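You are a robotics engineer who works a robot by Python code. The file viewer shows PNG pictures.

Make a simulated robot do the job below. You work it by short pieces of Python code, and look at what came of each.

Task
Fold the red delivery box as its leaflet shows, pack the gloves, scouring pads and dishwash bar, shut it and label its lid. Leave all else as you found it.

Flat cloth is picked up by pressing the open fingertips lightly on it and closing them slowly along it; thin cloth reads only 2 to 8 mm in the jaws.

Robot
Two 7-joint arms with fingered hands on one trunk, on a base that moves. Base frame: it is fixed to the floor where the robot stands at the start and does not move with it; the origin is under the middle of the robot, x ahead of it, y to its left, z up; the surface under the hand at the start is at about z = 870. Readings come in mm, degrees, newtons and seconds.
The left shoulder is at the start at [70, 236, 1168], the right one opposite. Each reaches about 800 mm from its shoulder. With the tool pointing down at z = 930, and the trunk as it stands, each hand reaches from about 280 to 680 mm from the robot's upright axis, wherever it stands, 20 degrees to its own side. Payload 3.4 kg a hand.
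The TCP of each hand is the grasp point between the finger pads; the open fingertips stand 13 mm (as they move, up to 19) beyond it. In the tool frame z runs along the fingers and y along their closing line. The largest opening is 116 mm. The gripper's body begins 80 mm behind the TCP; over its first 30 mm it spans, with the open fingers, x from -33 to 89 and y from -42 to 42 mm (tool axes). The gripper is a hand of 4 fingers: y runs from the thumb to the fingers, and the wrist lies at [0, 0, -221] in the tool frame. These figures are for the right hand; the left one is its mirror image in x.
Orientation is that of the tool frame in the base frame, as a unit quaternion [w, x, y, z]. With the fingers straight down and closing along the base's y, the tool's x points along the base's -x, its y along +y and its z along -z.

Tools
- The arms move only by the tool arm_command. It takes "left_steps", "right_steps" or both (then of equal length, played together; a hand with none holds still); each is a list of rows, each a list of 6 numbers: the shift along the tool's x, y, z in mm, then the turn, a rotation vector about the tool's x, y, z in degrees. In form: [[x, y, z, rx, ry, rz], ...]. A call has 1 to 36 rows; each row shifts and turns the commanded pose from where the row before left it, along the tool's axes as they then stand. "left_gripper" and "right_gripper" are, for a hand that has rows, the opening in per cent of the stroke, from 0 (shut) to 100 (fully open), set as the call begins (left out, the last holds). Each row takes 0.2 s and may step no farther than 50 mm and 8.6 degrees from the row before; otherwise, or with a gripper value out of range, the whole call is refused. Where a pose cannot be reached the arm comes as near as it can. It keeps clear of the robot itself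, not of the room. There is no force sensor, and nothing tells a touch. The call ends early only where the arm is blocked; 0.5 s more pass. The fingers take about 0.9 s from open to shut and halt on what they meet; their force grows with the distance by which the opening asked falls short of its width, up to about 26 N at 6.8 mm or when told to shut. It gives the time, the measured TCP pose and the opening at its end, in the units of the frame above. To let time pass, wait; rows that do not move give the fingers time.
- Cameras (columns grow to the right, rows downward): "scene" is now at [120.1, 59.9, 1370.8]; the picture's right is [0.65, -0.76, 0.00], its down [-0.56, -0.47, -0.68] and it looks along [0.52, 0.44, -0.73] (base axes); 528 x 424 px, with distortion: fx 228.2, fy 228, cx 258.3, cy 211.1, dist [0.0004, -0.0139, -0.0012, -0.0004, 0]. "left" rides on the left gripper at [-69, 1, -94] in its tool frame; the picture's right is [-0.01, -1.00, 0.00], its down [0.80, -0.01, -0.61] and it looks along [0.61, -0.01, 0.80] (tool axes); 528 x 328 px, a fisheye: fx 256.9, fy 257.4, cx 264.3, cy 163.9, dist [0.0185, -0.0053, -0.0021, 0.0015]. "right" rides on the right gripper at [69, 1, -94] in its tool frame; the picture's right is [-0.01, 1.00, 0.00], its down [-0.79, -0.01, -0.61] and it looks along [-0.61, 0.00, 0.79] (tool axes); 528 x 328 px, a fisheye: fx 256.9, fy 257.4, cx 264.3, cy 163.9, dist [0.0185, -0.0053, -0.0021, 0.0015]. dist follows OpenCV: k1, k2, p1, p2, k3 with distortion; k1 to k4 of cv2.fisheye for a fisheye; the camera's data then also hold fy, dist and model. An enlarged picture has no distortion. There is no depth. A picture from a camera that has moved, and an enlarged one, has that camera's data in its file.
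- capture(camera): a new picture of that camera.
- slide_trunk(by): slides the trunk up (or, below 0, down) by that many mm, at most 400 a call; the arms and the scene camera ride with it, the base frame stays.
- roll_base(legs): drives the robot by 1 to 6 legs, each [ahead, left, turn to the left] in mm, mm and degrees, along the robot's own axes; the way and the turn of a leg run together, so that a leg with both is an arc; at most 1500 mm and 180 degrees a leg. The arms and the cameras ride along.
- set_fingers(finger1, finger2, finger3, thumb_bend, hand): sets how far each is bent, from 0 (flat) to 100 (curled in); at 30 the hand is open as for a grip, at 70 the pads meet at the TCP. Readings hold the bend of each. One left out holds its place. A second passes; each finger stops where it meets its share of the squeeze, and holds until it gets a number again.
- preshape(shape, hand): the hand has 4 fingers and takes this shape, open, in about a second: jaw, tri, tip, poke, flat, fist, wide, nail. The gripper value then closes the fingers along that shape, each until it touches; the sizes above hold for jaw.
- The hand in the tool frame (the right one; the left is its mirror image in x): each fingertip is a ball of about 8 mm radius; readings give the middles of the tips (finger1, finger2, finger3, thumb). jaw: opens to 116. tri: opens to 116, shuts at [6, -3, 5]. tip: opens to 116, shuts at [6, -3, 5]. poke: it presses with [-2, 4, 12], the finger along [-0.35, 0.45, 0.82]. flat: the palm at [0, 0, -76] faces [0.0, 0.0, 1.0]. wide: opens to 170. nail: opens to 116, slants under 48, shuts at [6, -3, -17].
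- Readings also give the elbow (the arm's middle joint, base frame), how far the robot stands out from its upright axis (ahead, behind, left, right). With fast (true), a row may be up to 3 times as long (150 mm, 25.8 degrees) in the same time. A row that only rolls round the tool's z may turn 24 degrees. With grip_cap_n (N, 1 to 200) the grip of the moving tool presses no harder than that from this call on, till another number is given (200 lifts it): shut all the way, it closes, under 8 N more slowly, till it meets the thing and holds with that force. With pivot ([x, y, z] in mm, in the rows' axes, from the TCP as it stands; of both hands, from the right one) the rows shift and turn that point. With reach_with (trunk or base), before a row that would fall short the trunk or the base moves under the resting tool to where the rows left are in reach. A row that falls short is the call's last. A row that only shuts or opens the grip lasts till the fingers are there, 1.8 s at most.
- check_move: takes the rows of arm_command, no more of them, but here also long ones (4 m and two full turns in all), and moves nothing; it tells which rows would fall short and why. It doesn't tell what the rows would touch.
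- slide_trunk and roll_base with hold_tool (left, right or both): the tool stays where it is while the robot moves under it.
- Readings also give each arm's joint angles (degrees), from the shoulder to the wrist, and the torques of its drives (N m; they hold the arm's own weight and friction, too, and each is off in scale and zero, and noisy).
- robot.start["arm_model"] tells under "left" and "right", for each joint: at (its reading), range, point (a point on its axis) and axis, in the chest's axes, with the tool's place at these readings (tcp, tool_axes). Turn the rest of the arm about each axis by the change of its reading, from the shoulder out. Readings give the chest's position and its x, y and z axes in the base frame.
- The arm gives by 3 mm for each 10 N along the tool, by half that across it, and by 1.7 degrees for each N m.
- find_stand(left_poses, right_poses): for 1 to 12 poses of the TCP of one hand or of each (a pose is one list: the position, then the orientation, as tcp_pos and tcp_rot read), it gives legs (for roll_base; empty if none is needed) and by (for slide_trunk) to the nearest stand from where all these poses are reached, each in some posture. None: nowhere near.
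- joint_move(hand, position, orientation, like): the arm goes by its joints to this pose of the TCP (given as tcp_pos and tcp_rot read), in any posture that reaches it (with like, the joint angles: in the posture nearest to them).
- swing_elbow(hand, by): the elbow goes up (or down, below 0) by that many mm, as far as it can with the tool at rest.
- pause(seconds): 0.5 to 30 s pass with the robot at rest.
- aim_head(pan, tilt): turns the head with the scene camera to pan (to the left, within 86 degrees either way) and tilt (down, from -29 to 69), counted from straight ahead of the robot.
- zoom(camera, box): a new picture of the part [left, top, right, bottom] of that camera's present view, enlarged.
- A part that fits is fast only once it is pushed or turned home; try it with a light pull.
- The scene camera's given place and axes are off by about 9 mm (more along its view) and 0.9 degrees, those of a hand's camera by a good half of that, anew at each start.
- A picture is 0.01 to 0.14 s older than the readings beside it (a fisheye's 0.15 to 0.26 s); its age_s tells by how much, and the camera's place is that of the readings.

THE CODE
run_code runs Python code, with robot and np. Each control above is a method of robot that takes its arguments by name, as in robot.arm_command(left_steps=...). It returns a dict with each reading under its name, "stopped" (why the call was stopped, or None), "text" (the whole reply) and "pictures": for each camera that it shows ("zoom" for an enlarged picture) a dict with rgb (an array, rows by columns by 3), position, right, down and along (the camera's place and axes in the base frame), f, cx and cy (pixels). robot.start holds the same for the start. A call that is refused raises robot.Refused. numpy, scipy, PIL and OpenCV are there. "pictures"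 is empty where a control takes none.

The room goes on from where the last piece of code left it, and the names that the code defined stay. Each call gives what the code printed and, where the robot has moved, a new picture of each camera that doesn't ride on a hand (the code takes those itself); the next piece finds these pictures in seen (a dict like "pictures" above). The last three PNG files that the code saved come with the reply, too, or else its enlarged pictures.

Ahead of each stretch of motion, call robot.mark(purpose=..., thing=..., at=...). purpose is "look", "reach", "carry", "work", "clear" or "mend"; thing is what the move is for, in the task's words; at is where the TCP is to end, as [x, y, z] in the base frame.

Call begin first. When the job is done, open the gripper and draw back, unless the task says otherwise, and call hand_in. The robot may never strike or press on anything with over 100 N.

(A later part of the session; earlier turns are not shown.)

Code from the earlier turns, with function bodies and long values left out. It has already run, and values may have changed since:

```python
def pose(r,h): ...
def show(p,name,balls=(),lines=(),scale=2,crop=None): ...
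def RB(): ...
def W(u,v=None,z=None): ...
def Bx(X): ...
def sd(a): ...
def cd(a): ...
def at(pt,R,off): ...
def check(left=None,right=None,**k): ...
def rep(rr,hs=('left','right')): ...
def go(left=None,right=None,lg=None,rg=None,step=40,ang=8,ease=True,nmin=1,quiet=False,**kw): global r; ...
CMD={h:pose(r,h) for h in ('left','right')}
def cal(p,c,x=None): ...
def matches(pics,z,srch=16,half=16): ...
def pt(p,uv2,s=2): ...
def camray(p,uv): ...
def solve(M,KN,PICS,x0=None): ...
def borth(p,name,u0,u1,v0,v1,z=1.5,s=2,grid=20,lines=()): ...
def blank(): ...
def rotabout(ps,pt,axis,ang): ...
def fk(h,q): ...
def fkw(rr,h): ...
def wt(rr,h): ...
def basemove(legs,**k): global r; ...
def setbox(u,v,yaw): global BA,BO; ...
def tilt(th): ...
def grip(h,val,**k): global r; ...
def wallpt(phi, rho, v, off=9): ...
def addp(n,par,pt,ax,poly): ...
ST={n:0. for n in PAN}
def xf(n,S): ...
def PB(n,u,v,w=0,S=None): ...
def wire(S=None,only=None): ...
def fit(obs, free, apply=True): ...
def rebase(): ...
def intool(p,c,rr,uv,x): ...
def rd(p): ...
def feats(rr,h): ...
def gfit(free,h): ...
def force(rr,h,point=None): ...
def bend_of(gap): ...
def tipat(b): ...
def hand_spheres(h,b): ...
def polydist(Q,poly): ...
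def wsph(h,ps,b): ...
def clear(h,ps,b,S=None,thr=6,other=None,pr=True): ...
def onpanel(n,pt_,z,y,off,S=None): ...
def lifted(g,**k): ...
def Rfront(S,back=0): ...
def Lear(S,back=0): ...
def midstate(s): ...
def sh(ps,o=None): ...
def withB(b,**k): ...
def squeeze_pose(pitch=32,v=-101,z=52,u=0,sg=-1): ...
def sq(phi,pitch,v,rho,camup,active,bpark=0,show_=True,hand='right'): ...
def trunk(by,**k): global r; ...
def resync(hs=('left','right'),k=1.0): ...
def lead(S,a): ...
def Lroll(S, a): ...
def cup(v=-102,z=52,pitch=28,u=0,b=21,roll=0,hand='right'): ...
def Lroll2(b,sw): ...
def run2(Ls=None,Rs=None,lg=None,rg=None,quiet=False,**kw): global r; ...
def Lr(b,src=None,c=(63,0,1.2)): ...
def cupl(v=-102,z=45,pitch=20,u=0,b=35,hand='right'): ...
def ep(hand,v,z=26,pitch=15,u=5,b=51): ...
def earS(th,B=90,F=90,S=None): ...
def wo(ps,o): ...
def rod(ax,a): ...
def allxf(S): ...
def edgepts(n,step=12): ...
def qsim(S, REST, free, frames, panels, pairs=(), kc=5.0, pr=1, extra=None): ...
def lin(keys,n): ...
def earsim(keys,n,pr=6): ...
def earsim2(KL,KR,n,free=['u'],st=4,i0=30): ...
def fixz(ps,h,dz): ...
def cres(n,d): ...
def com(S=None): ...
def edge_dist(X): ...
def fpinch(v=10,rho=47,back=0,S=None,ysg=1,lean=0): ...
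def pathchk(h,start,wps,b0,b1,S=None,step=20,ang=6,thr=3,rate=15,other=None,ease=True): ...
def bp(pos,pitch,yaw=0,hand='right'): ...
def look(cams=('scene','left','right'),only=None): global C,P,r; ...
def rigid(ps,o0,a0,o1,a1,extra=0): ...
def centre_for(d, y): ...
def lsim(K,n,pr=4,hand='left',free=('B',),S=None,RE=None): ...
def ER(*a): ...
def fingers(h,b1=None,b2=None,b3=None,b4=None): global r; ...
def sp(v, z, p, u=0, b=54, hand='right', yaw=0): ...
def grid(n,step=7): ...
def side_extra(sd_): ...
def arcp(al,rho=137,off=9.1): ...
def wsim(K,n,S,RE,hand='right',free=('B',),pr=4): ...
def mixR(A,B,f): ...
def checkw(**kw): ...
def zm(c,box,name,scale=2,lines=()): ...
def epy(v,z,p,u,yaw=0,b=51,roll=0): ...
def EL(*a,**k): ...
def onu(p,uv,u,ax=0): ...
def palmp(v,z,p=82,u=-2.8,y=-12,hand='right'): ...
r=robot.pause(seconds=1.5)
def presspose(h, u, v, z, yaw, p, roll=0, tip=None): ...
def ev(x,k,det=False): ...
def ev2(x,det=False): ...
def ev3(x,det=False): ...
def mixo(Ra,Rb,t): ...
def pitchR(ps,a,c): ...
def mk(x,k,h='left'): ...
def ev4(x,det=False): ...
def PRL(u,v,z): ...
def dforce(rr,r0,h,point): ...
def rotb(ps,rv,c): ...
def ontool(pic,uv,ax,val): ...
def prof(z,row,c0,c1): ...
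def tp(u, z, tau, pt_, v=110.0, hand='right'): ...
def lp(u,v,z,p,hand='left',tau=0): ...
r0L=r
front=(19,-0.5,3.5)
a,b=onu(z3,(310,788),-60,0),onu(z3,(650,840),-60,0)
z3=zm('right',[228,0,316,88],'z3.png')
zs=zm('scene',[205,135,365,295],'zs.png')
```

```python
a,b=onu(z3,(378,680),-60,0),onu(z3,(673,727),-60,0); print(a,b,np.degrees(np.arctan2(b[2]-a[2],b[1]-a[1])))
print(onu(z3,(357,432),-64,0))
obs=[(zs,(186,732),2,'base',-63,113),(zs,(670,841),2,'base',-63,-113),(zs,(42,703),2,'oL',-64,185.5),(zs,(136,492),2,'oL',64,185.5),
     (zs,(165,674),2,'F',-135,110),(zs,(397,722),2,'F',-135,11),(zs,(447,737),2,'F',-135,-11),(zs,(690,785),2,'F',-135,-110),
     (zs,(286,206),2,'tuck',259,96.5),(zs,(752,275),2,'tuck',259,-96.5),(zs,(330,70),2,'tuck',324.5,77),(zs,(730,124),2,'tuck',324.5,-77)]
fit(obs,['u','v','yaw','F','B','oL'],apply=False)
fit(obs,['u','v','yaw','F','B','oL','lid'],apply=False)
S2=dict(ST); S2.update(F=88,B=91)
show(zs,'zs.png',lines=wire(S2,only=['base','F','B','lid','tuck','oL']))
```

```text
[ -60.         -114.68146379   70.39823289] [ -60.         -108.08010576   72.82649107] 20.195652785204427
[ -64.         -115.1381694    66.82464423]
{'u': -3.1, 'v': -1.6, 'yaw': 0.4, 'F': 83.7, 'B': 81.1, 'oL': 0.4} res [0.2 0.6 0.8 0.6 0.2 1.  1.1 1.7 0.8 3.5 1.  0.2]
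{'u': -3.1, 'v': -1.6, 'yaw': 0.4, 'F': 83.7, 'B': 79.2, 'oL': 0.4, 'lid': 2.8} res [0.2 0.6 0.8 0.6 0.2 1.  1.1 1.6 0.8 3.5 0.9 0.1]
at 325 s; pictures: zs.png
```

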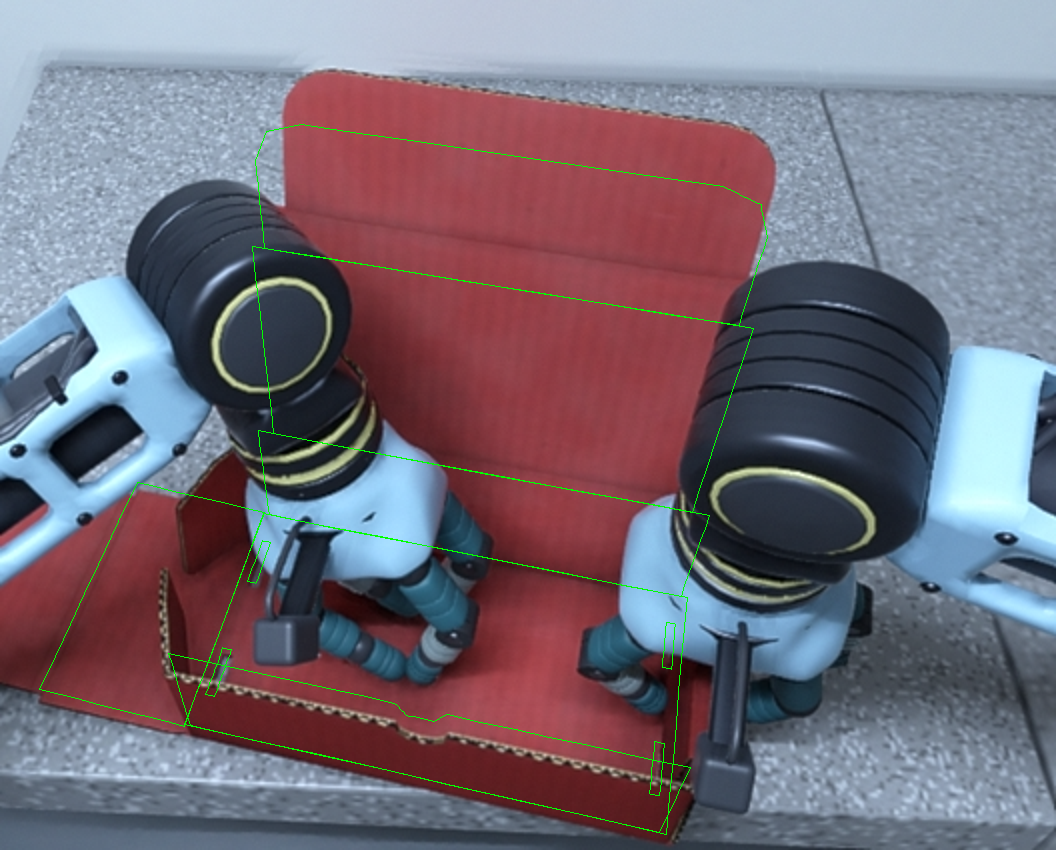

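```python
fit(obs,['u','v','yaw','F','B','oL']); ST.update(sR=70,iR=110); rebase()
def cup(v,z,p=28,u=0,hand='left',b=20):
    sg=1 if hand=='left' else -1
    zt=np.array([0,-sg*cd(p),-sd(p)]); down=np.array([0,sg*sd(p),-cd(p)]); x=down*sg; y=np.cross(zt,x)
    R=RB()@np.stack([x,y,zt],1)
    return at([u,sg*v,z],R,[19*sg,0,tipat(b)[1]])
Lc=cup(100,48)
print(Bx(Lc[0]),(RB().T@Lc[1]).round(2))
oth=('right',pose(r,'right'),[64,88,35,69])
clear('left',Lc,[70,6,6,70],thr=10); clear('left',Lc,[70,24,24,70],thr=10)
La=cup(150,100)
mid=(W(-10,70,150),mixo(CMD['left'][1],La[1],0.35))
Lw=[wo(CMD['left'],RB()@np.array([-6,10,60])),mid,La]
pathchk('left',CMD['left'],Lw,[70]*4,[70]*4,other=oth,thr=8)
clear('left',La,[70,6,6,70],thr=10); clear('left',La,[70,40,40,70],thr=10)
pathchk('left',La,[Lc],[70,6,6,70],[70,6,6,70],other=oth,thr=8)
check(left=Lw+[Lc])
```

```text
{'u': -3.1, 'v': -1.6, 'yaw': 0.4, 'F': 83.7, 'B': 81.1, 'oL': 0.4} res [0.2 0.6 0.8 0.6 0.2 1.  1.1 1.7 0.8 3.5 1.  0.2]
box [322.9 441.6] -2.8 counter edge u at v=-230,0,230: [-25.1, -66.4, -107.8]
[-9.11136959e-15  9.19629879e+01  6.52454758e+01] [[-0.    1.   -0.  ]
 [ 0.47 -0.   -0.88]
 [-0.88  0.   -0.47]]
left {'fin3/F': 4.3, 'tip2/B': 9.1, 'fin2/B': 2.4, 'fin3/eFL': 4.3, 'tip2/eBL': 9.1, 'fin2/eBL': 2.4, 'fin2/fL': 6.5}
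left {'tip3/F': -5.2, 'fin3/F': -9.0, 'tip2/B': -7.3, 'fin2/B': -8.9, 'tip3/eFL': 2.9, 'fin3/eFL': -10.0, 'tip2/eBL': 2.5, 'fin2/eBL': -9.9}
left 24 rows {'tip1/base': (-6.1, 0.5), 'fin1/base': (0.5, 0.5), 'tip2/base': (-6.1, 0.5), 'fin2/base': (0.5, 0.5), 'tip3/base': (-9.0, 1.0), 'fin3/base': (-7.0, 0.5), 'tip4/base': (-9.0, 1.0), 'fin4/base': (-7.0, 0.5), 'tip1/counter': (-3.8, 0.5), 'fin1/counter': (2.8, 0.5), 'tip2/counter': (-3.8, 0.5), 'fin2/counter': (2.8, 0.5), 'tip3/counter': (-8.7, 0.5), 'fin3/counter': (-4.7, 0.5), 'tip4/counter': (-8.7, 0.5), 'fin4/counter': (-4.7, 0.5)}
left {'tip2/fL': 3.5, 'fin2/fL': 1.9}
left {}
left 5 rows {'tip2/fL': (3.5, 0.5), 'fin2/fL': (-0.4, 2.0), 'fin2/B': (2.4, 5.0), 'fin2/eBL': (2.4, 5.0), 'fin3/F': (4.3, 5.0), 'fin3/eFL': (4.3, 5.0)}
19 rows: every row is in reach
left fingertips at the last pose, as now bent (base frame): [[331.0, 521.0, 951.0], [331.0, 539.0, 917.0], [317.0, 540.0, 917.0], [316.0, 523.0, 950.0]]
at 325 s; pictures: scene
```

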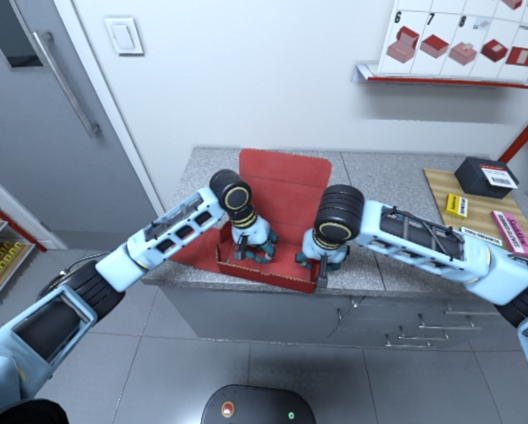

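```python
for z,p in ((22,28),(26,22),(22,22),(18,28)):
    Lc=cup(106,z,p); print(z,p)
    clear('left',Lc,[3]*4,thr=8); clear('left',Lc,[18]*4,thr=3)
    check(left=[cup(170,100,p),Lc])
print(r['left_shape'],r['right_shape'])
```

```text
22 28
left {'fin4/F': -1.9, 'fin1/B': -4.3, 'fin1/lid': 2.2, 'fin4/eFL': -1.8, 'fin1/eBL': -4.3, 'prox1/eBL': 7.7, 'fin1/fL': -5.7}
left {'fin3/F': -0.5, 'tip4/F': -0.2, 'fin4/F': -9.7, 'tip1/B': -2.7, 'fin1/B': -9.9, 'tip2/B': 2.5, 'fin2/B': -1.5, 'fin1/lid': -1.0, 'fin3/eFL': -0.5, 'fin4/eFL': -10.3, 'fin1/eBL': -10.9, 'tip2/eBL': 2.9, 'fin2/eBL': -1.5, 'fin1/fL': 0.0}
18 rows: every row is in reach
left fingertips at the last pose, as now bent (base frame): [[331.0, 527.0, 925.0], [332.0, 545.0, 891.0], [317.0, 546.0, 892.0], [316.0, 529.0, 924.0]]
26 22
left {'fin4/F': 1.0, 'fin1/B': -0.9, 'fin1/lid': 4.6, 'fin4/eFL': 1.2, 'fin1/eBL': -0.6, 'fin1/fL': -5.4}
left {'fin3/F': -0.7, 'tip4/F': -0.9, 'fin4/F': -8.8, 'tip1/B': -3.6, 'fin1/B': -9.2, 'tip2/B': 1.9, 'fin2/B': -1.9, 'tip1/lid': 2.4, 'fin1/lid': -3.6, 'fin3/eFL': -0.7, 'fin4/eFL': -10.0, 'fin1/eBL': -10.5, 'tip2/eBL': 2.3, 'fin2/eBL': -1.9, 'fin1/fL': -2.1}
19 rows: every row is in reach
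left fingertips at the last pose, as now bent (base frame): [[331.0, 530.0, 931.0], [332.0, 545.0, 895.0], [317.0, 546.0, 896.0], [316.0, 532.0, 930.0]]
22 22
left {'fin4/F': 1.3, 'fin1/B': -0.6, 'fin1/lid': 5.7, 'fin4/eFL': 1.3, 'fin1/eBL': -0.6, 'fin1/fL': -2.2}
left {'fin3/F': -0.3, 'tip4/F': -0.4, 'fin4/F': -8.8, 'tip1/B': -3.0, 'fin1/B': -9.8, 'tip2/B': 2.5, 'fin2/B': -1.3, 'fin1/lid': -0.1, 'fin3/eFL': -0.3, 'fin4/eFL': -9.8, 'fin1/eBL': -10.7, 'tip2/eBL': 2.9, 'fin2/eBL': -1.3, 'fin1/fL': 1.1}
19 rows: every row is in reach
left fingertips at the last pose, as now bent (base frame): [[331.0, 530.0, 926.0], [332.0, 545.0, 891.0], [317.0, 546.0, 891.0], [317.0, 532.0, 926.0]]
18 28
left {'fin4/F': -1.7, 'fin1/B': -3.8, 'fin1/lid': 3.7, 'fin4/eFL': -1.7, 'fin1/eBL': -3.8, 'prox1/eBL': 6.2, 'fin1/fL': -1.9}
left {'fin3/F': -0.0, 'tip4/F': 0.2, 'fin4/F': -10.2, 'tip1/B': -2.1, 'fin1/B': -10.5, 'fin2/B': -1.0, 'fin1/lid': 2.0, 'fin3/eFL': -0.0, 'fin4/eFL': -10.1, 'fin1/eBL': -11.2, 'fin2/eBL': -1.0, 'fin1/fL': 2.9}
18 rows: every row is in reach
left fingertips at the last pose, as now bent (base frame): [[331.0, 527.0, 921.0], [332.0, 545.0, 887.0], [317.0, 546.0, 887.0], [316.0, 529.0, 920.0]]
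fingers fingers
at 325 s; pictures: scene
```

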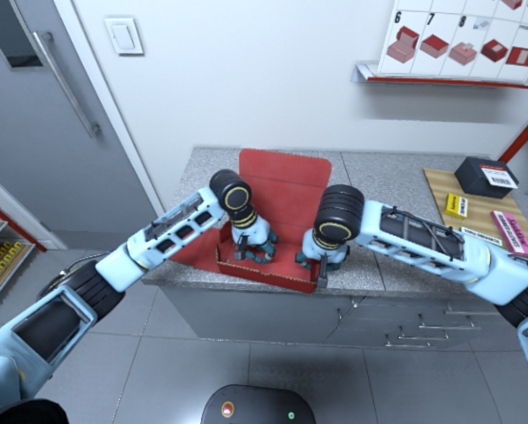

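```python
Lc=cup(107,50); La=cup(162,56)
mid=(W(-8,85,135),mixo(CMD['left'][1],La[1],0.45))
Lw=[wo(CMD['left'],RB()@np.array([-6,8,55])),mid,cup(160,95),La]
pathchk('left',wo(CMD['left'],[0,0,12]),Lw,[70]*4,[70]*4,other=oth,thr=8)
for b in (60,45,30,15,4): clear('left',La,[70,b,b,70],thr=8)
robot.mark(purpose='reach',thing='front and back walls of the red box (hold them upright)',at=[float(x) for x in Lc[0]])
go(left=Lw,step=40,ang=8.4)
fingers('left',70,4,4,70)
look(only=['base','F','B','eFL','eBL'])
```

```text
left 25 rows {'tip1/base': (5.9, 0.5), 'tip2/base': (5.9, 0.5), 'tip3/base': (1.0, 0.5), 'fin3/base': (5.0, 0.5), 'tip4/base': (1.0, 0.5), 'fin4/base': (5.0, 0.5), 'tip3/counter': (3.3, 0.5), 'fin3/counter': (7.3, 0.5), 'tip4/counter': (3.3, 0.5), 'fin4/counter': (7.3, 0.5)}
left {}
left {}
left {}
left {}
left {}
t 329.7 rows 17
left tcp [ -4.  153.8  72.6] err [-4.  -0.2 -0.6] [ 0.2 -0.1  0.7] w 0.0 bend [70.0, 71.0, 70.0, 70.0] 
   tips [[3.8, 141.2, 87.5], [3.4, 160.4, 55.0], [-10.2, 159.6, 54.1], [-10.4, 141.5, 86.2]] 
   q [25.3, 41.9, -22.5, 89.5, 107.8, -86.7, 11.9] tau [7.28, 6.26, 4.8, 4.88, 0.65, 0.13, 0.05]
t 331.0 None
left tcp [ -4.1 154.2  73. ] err [-4.1  0.2 -0.2] [-0.  -0.2  0.8] w 1.4 bend [70.0, 35.0, 35.0, 70.0] 
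   tips [[3.5, 141.6, 88.1], [55.0, 159.3, 54.8], [-63.6, 158.2, 54.1], [-12.0, 141.7, 87.5]] 
   q [25.4, 42.0, -22.4, 89.5, 107.8, -86.7, 11.9] tau [7.62, 5.74, 4.74, 4.85, 0.64, 0.11, 0.01]
at 331 s; pictures: scene, scene.png, left.png, right.png
```

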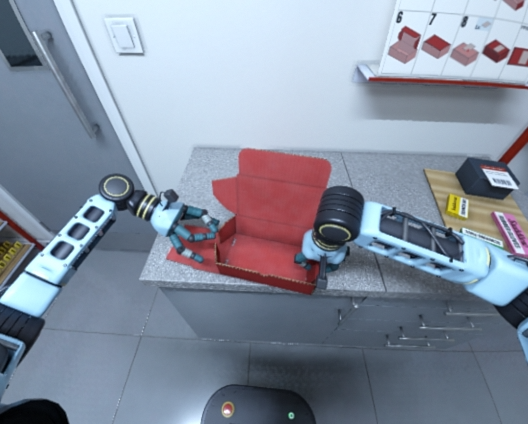

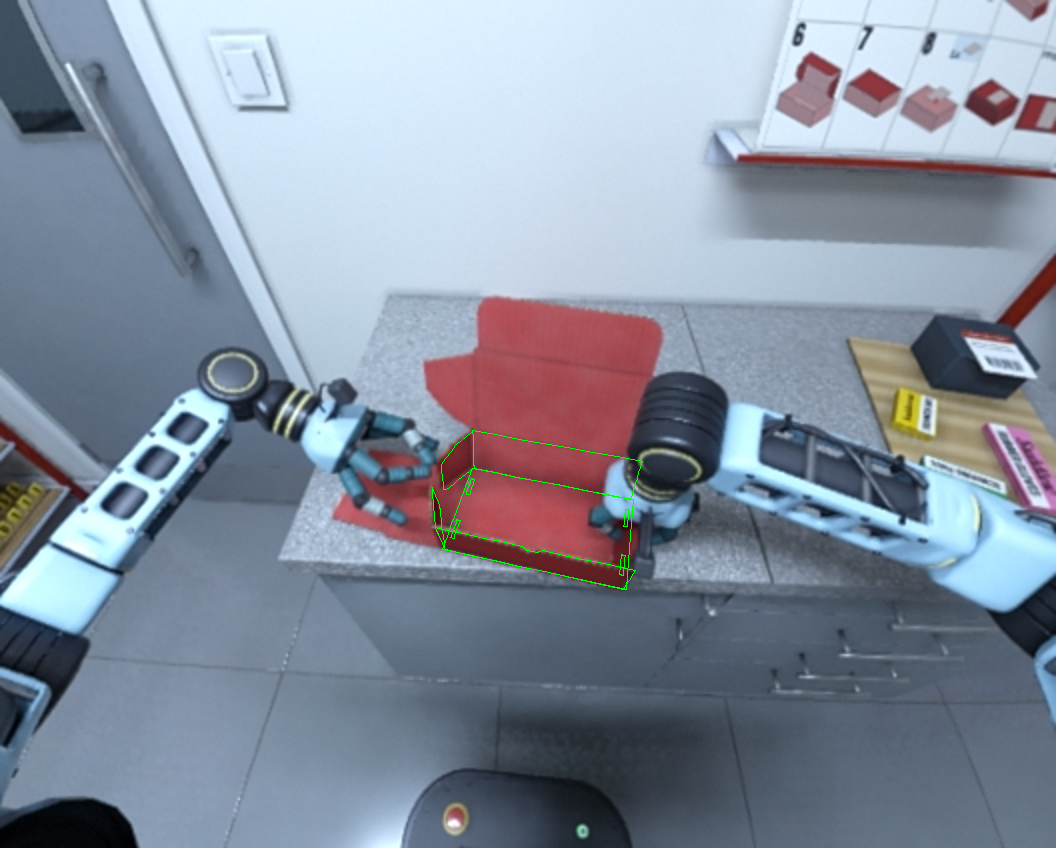

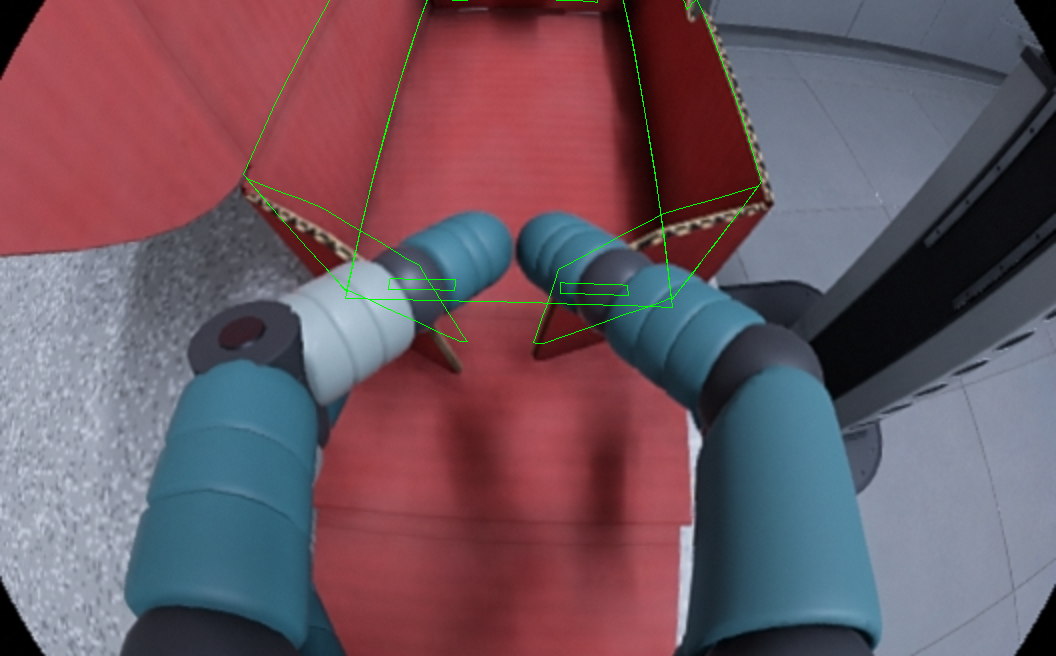

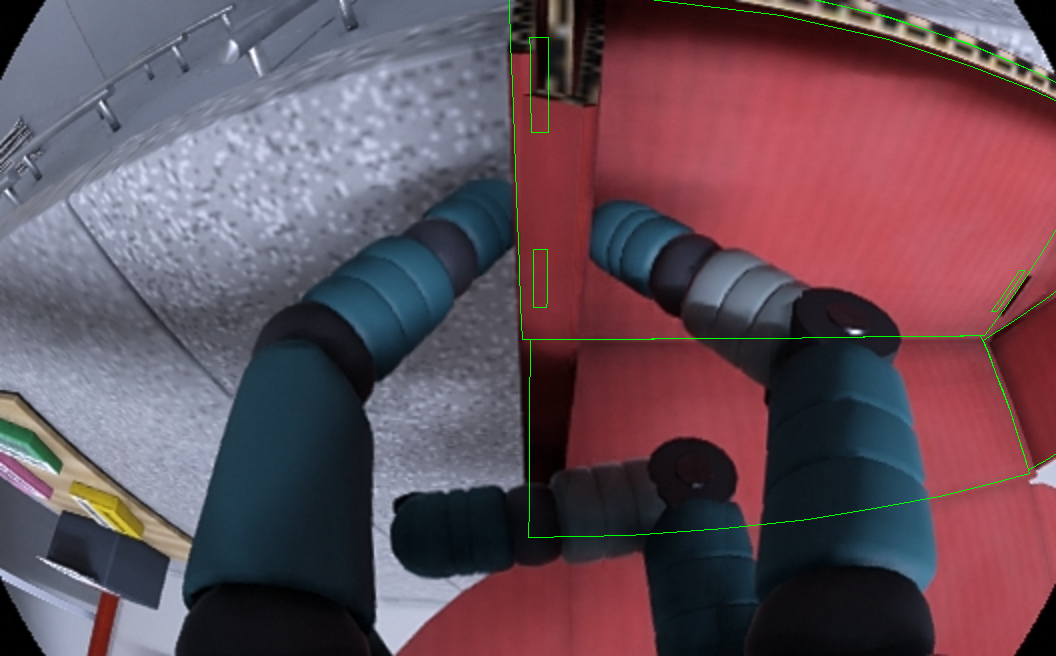

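```python
Lc=cup(109,50,u=3)
go(left=cup(135,53,u=3),step=8,quiet=True); print(r['left_bend'])
if r['left_bend'][1]<10:
    go(left=Lc,step=12)
    robot.mark(purpose='work',thing='front and back walls of the red box (hold them upright)',at=[float(x) for x in Lc[0]])
    fingers('left',None,28,28,None)
look(only=['base','F','B','eFL','eBL','lid','tuck'])
```

```text
[70.0, 5.0, 7.0, 70.0]
t 333.8 rows 3
left tcp [ -0.9 100.4  66.2] err [-3.9 -0.6 -1. ] [ 0.  -0.1  0.8] w 1.4 bend [70.0, 4.0, 4.0, 70.0] 
   tips [[6.7, 87.8, 81.3], [88.3, 118.7, 54.4], [-89.5, 115.9, 53.7], [-8.8, 87.9, 80.7]] 
   q [25.6, 37.5, -26.3, 93.3, 103.2, -81.7, 16.6] tau [7.56, 4.13, 4.19, 5.12, 0.53, 0.14, 0.05]
t 335.0 None
left tcp [-1.000e-01  1.031e+02  6.830e+01] err [-3.1  2.1  1.1] [ 0.3 -0.2  1. ] w 1.4 bend [70.0, 24.0, 26.0, 70.0] 
   tips [[7.5, 90.5, 83.4], [71.5, 112.7, 51.7], [-69.6, 108.2, 49.2], [-8.0, 90.5, 82.7]] 
   q [25.6, 37.6, -26.2, 93.3, 103.3, -81.8, 16.6] tau [6.39, 3.31, 2.7, 5.36, 0.43, -0.04, 0.06]
at 335 s; pictures: scene, scene.png, left.png, right.png
```

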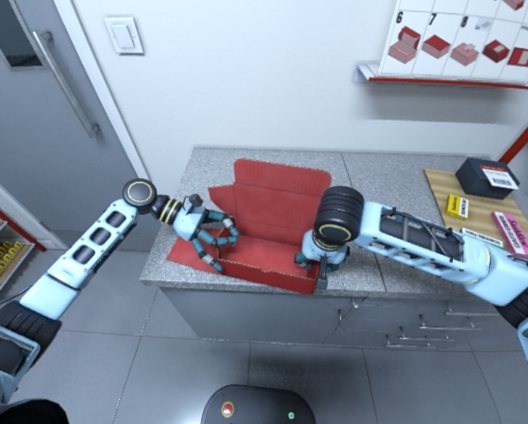

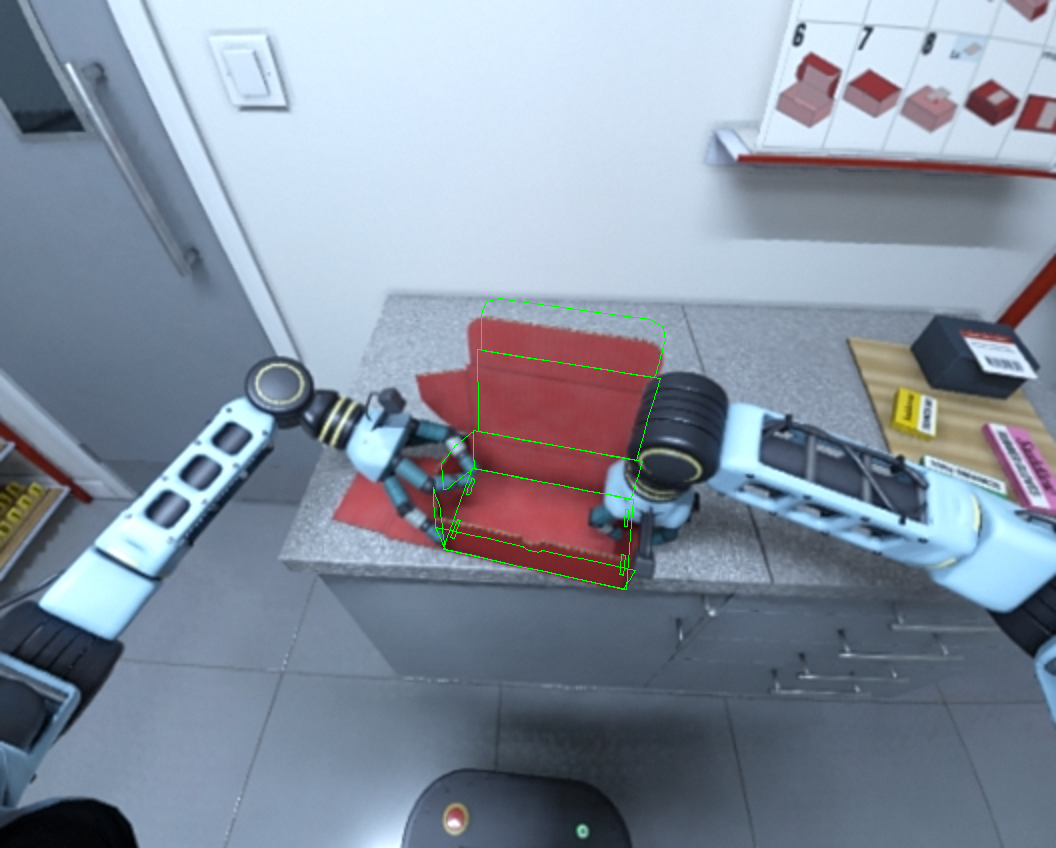

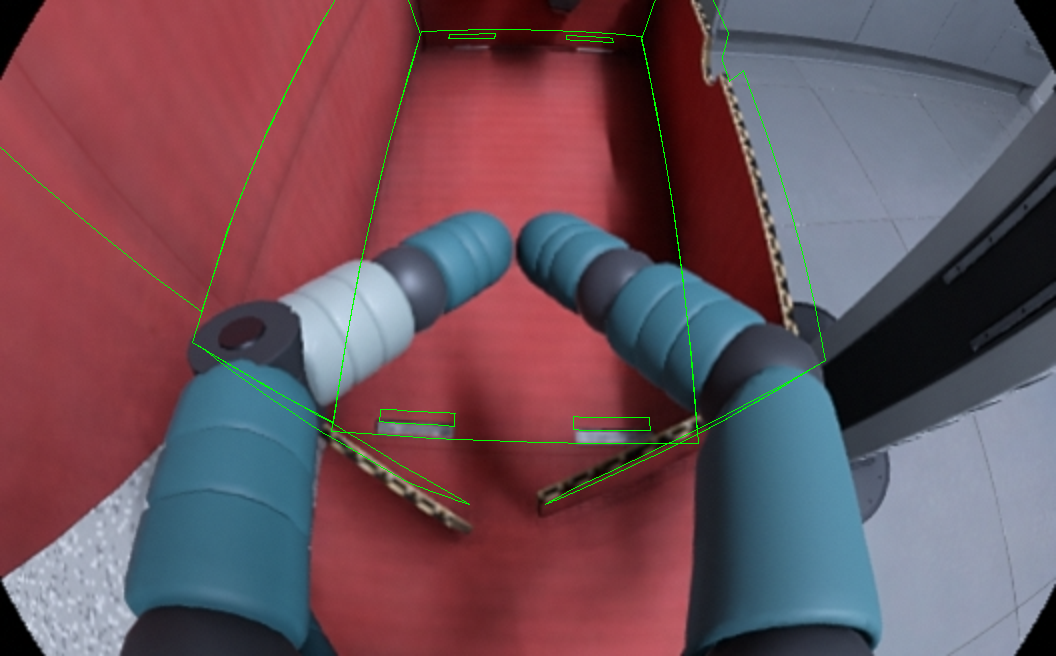

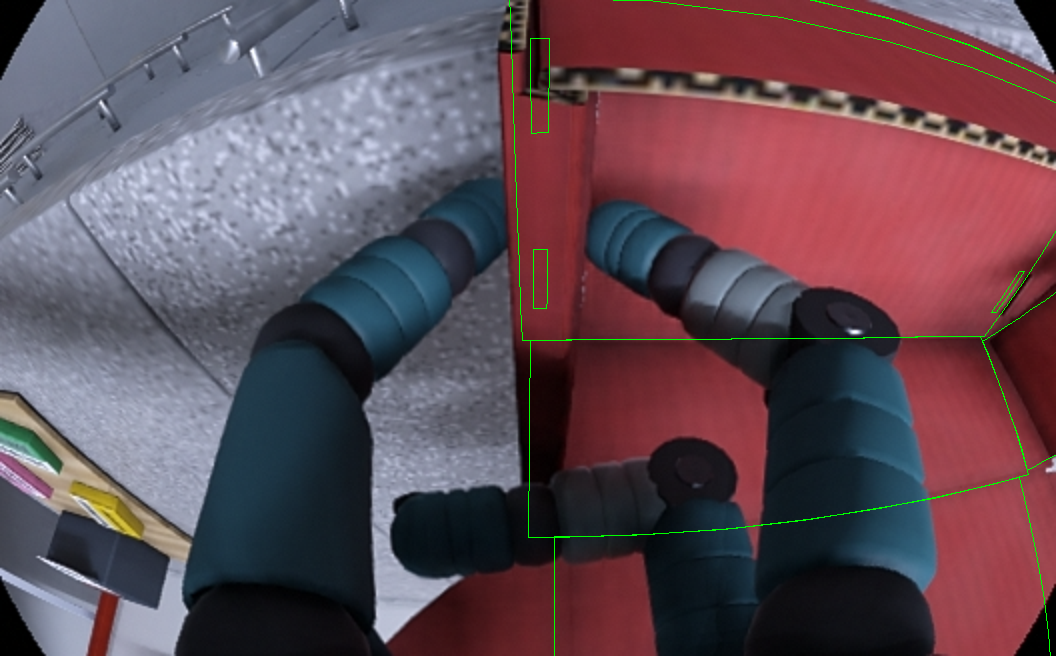

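```python
z0=zm('left',[220,0,308,60],'z0.png')
front=(19,-0.5,3.5)
rep(r,['right'])
robot.mark(purpose='work',thing='right inner wall of the red box (press its top down, tabs into slots)',at=[float(x) for x in tp(-16,30,12,front,v=109.5)[0]])
go(right=tp(-16,17,12,front,v=109.0),step=5)
print('right',force(r,'right',(-19,0,-30)))
z1=zm('left',[220,0,308,60],'z1.png')
z3=zm('right',[220,30,308,118],'z3.png')
```

```text
right tcp [   1.6 -108.8   47.2] err [ 0.5  0.4 -2.2] [-1.3  0.5  0.2] w 12.6 bend [65.0, 100.0, 35.0, 70.0] 
   tips [[-16.3, -91.5, 40.3], [12.1, -129.3, 92.2], [22.0, -168.1, 47.6], [-17.7, -119.7, 35.8]] 
   q [60.9, 37.9, -72.1, 118.9, 57.7, -99.7, -7.8] tau [10.23, 0.8, 7.17, 1.66, -0.27, 0.42, 0.18]
t 337.0 rows 7
right tcp [   4.3 -106.2   40. ] err [ 2.5  2.3 15.6] [-1.4 -0.7  0.2] w 15.4 bend [64.0, 100.0, 35.0, 69.0] 
   tips [[-13.3, -88.2, 31.4], [12.3, -127.5, 93.5], [25.1, -165.4, 41.0], [-12.8, -118.7, 30.4]] 
   q [60.2, 37.5, -73.2, 118.0, 55.4, -98.5, -8.4] tau [-7.02, 3.35, -7.48, -2.91, 3.24, 0.08, 0.51]
right [ -3.8   1.  -45.1]
at 337 s; pictures: scene, z0.png, z1.png, z3.png
```

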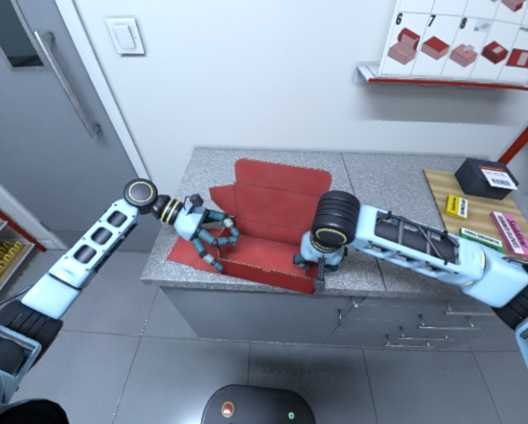

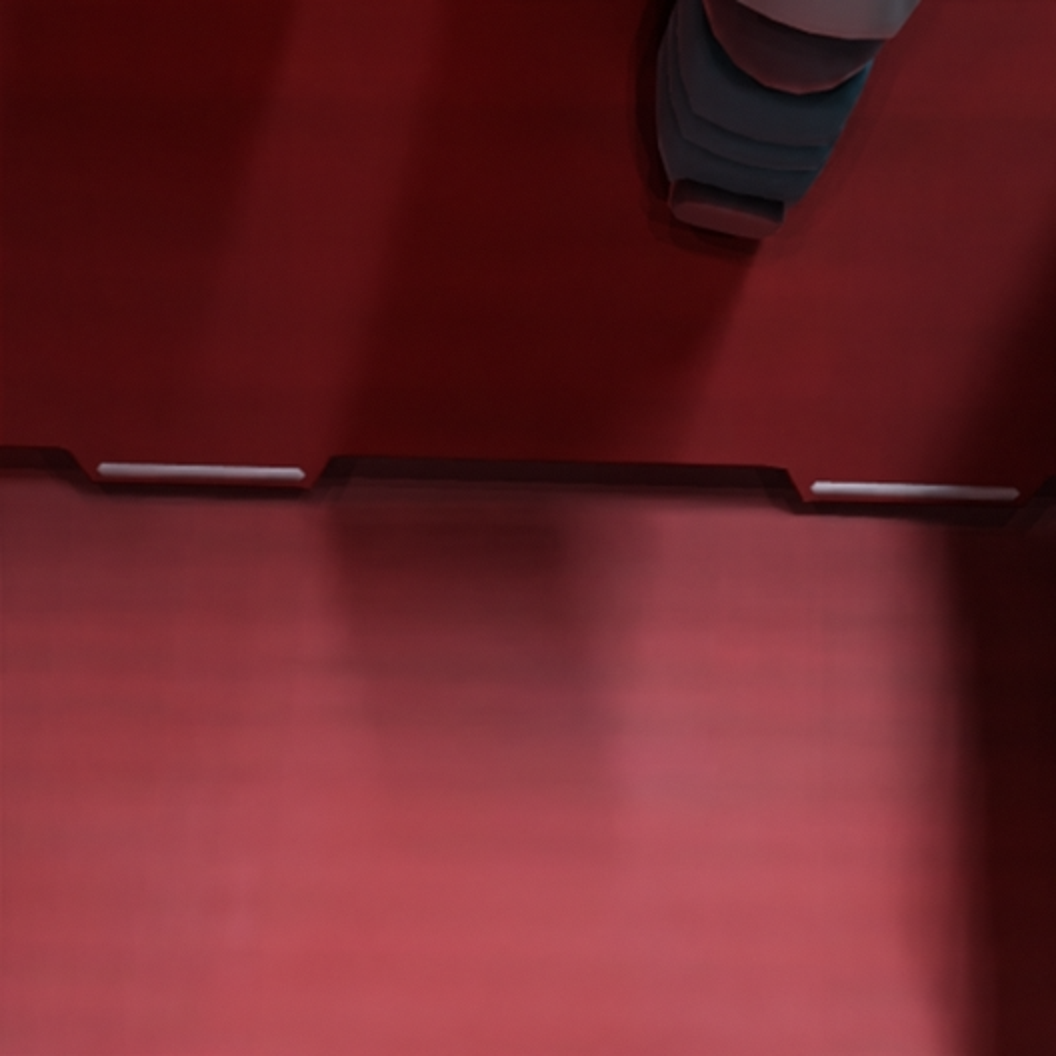

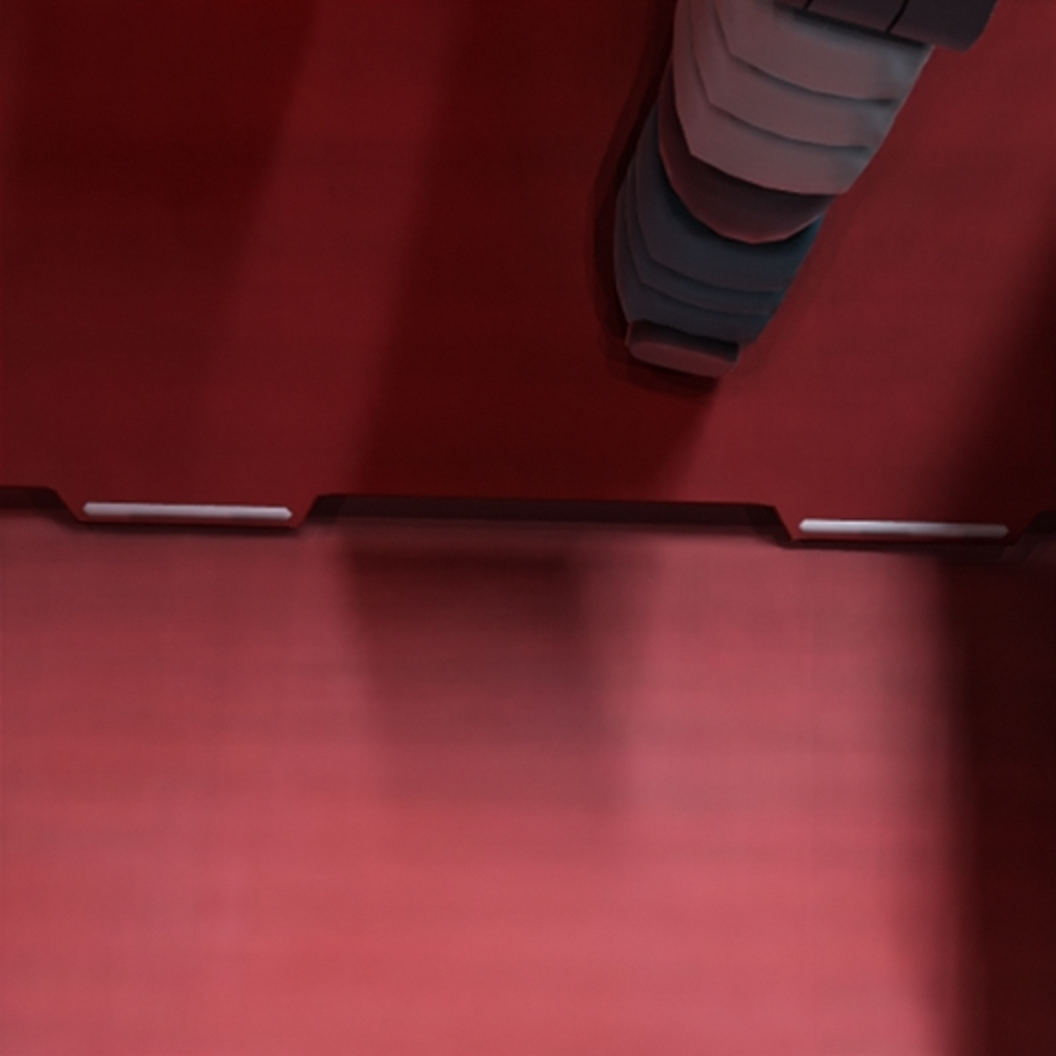

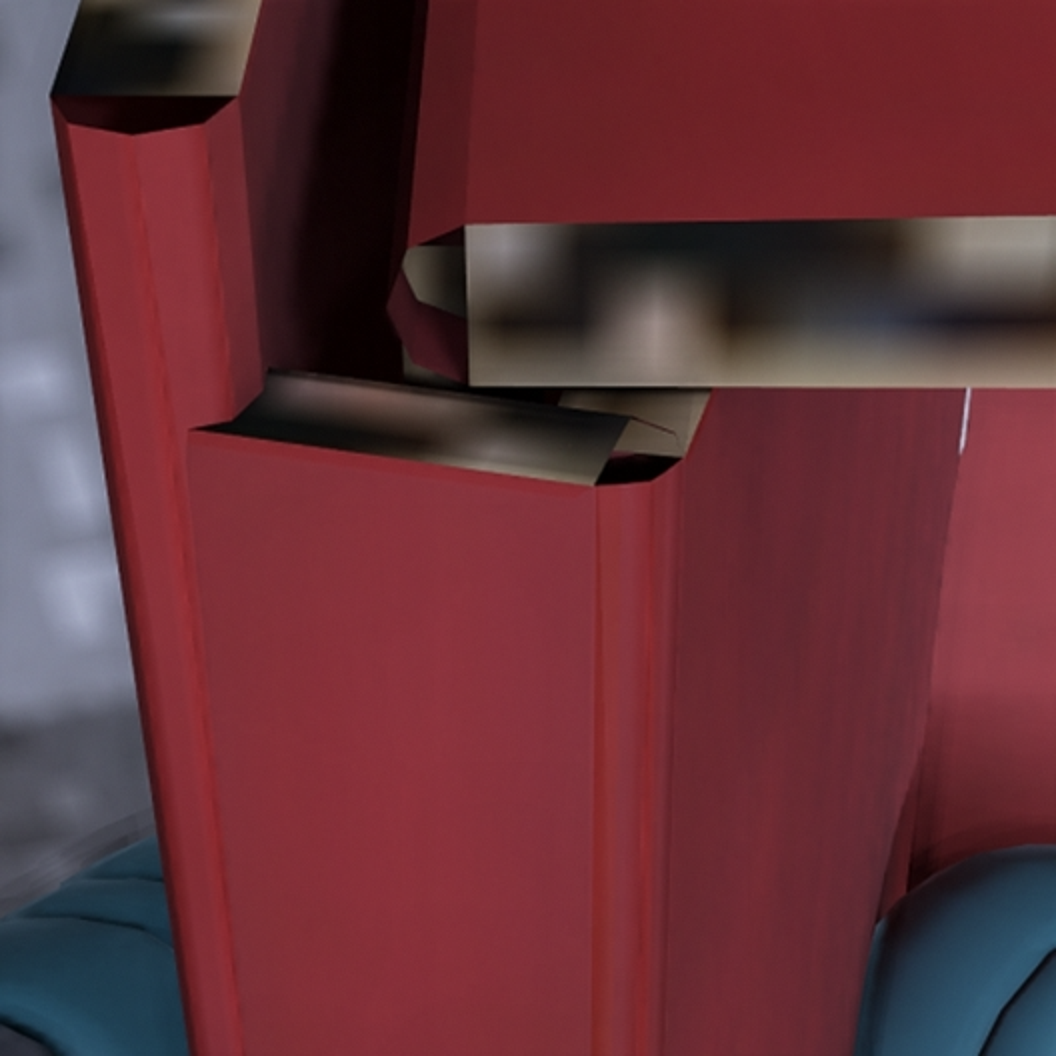

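```python
go(right=tp(-16,34,12,front,v=109.0),step=9,quiet=True)
fingers('right',74,None,None,68)
if r['right_bend'][0]<70: fingers('right',74,None,None,68)
print('right',force(r,'right',(-19,0,-30)))
z0=zm('left',[220,0,308,60],'z0.png')
z3=zm('right',[220,30,308,118],'z3.png')
```

```text
t 339.1 None
right tcp [   2.8 -108.6   44.3] err [ 1.  -0.1  2.9] [-1.  -0.1  0. ] w 10.3 bend [65.0, 100.0, 35.0, 69.0] 
   tips [[-14.8, -94.6, 34.8], [12.8, -127.6, 89.8], [23.5, -167.9, 44.6], [-14.3, -120.2, 35.2]] 
   q [60.3, 38.1, -72.3, 118.8, 56.7, -98.8, -8.2] tau [6.27, 1.8, 3.84, 0.44, 0.47, 0.43, 0.1]
t 340.4 None
right tcp [   3.6 -107.2   42.4] err [1.7 1.3 1. ] [-0.9  0.1 -0.1] w 10.1 bend [68.0, 100.0, 35.0, 67.0] 
   tips [[-13.6, -97.0, 33.7], [13.3, -127.1, 91.1], [24.1, -166.5, 42.5], [-13.8, -121.7, 33.8]] 
   q [60.3, 38.0, -72.3, 118.6, 56.7, -98.7, -8.2] tau [6.8, 2.25, 4.45, 0.87, 0.22, -0.3, 0.09]
right [-0.5 -1.5 -7.9]
at 340 s; pictures: scene, z0.png, z3.png
```

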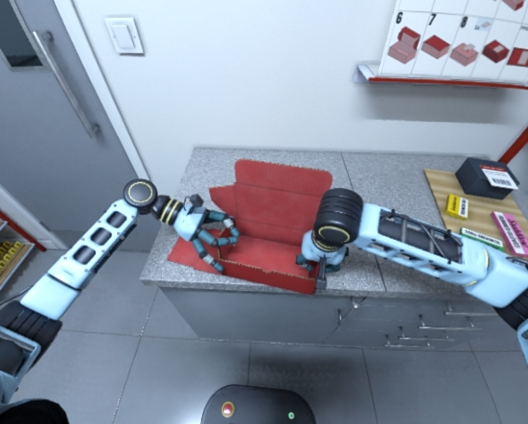

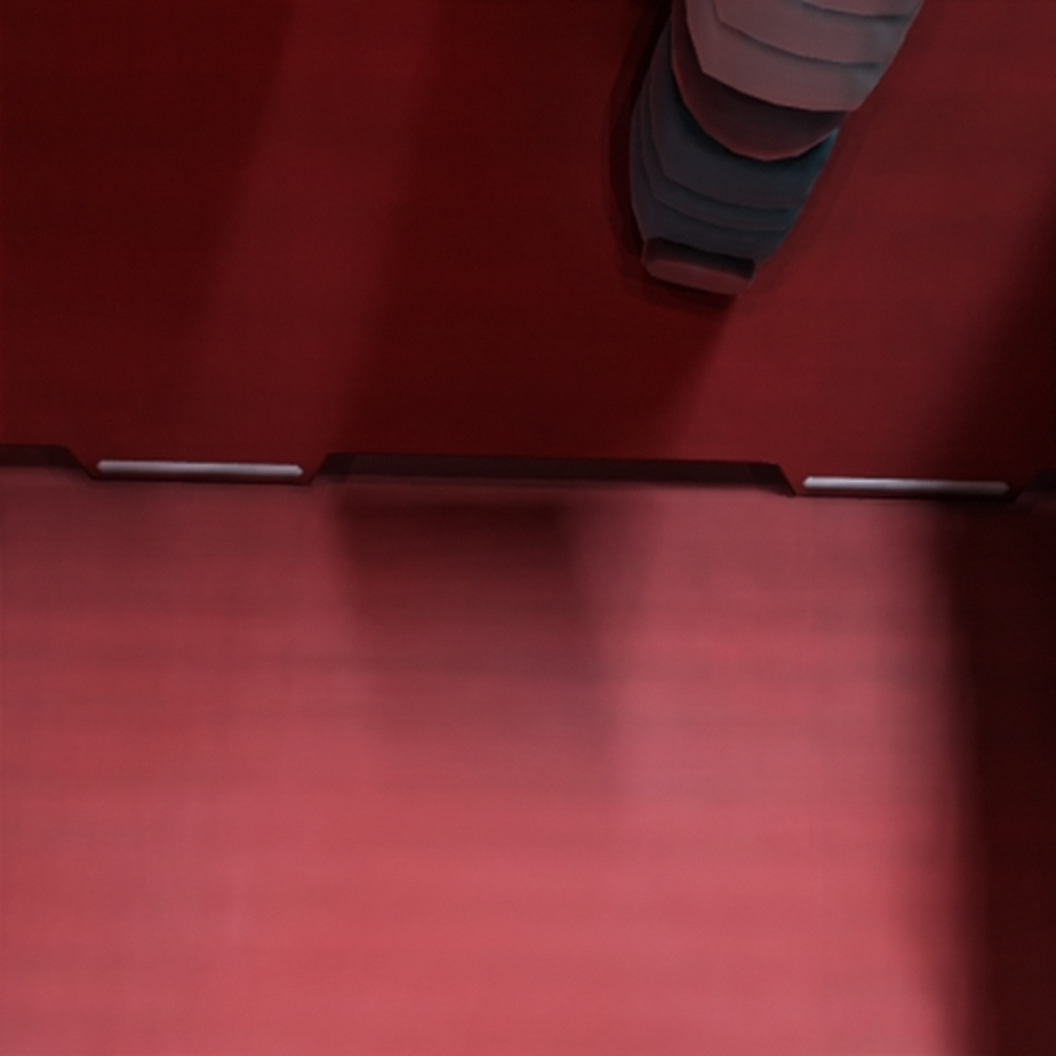

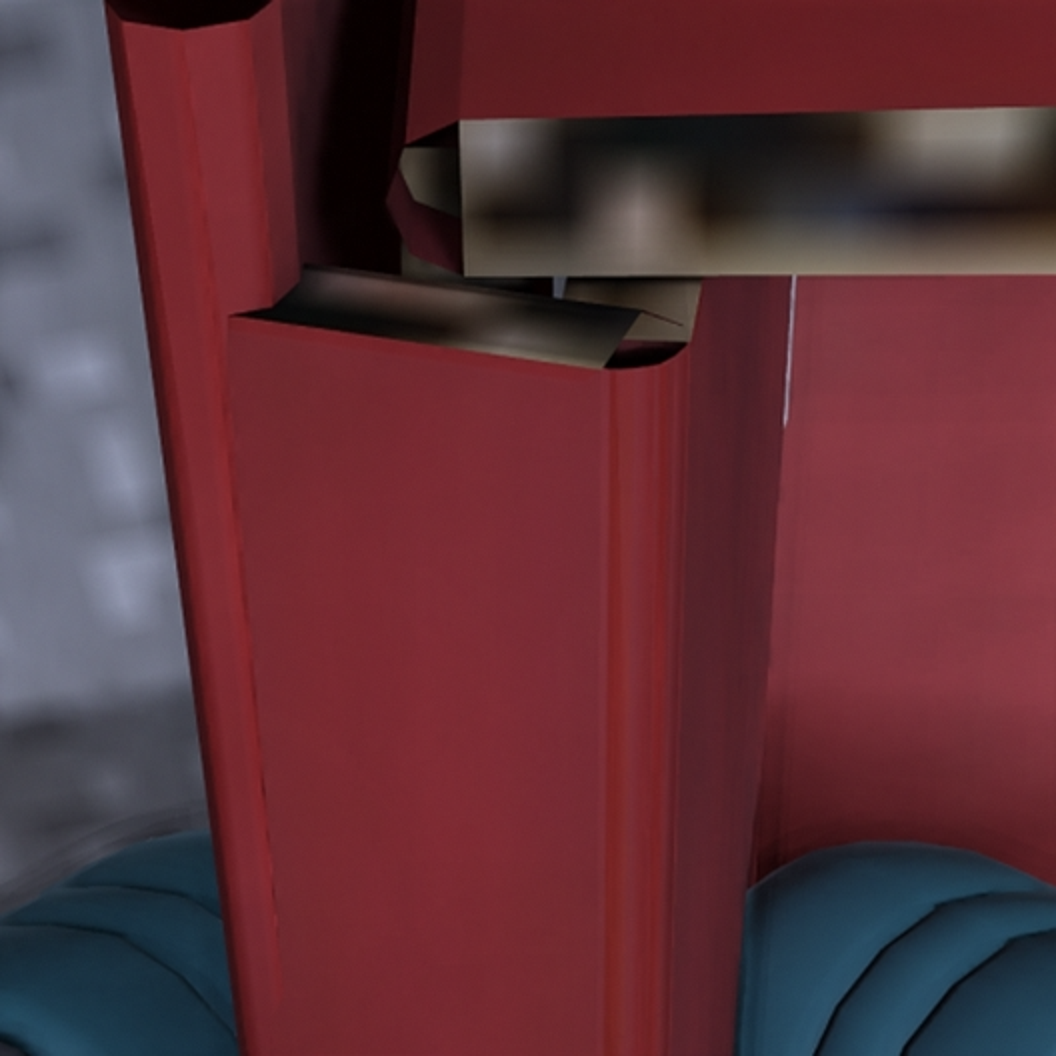

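```python
go(right=tp(-16,39,12,front,v=109.0),step=9,quiet=True)
fingers('right',79,None,None,70)
print('right',force(r,'right',(-19,0,-30)))
z0=zm('left',[220,0,308,60],'z0.png')
z3=zm('right',[220,30,308,118],'z3.png')
```

```text
t 343.0 None
right tcp [   2.6 -110.8   44.7] err [ 0.8 -2.3 -1.7] [-1.2  0.1  0. ] w 4.5 bend [69.0, 100.0, 35.0, 70.0] 
   tips [[-15.3, -100.8, 36.6], [12.3, -131.0, 91.6], [23.3, -170.1, 45.2], [-14.7, -120.7, 35.9]] 
   q [60.5, 38.3, -72.1, 119.2, 57.2, -99.4, -8.3] tau [10.13, 1.03, 7.35, 2.19, -0.16, 0.67, 0.2]
right [ 0.3  2.8 -0.4]
at 343 s; pictures: scene, z0.png, z3.png
```

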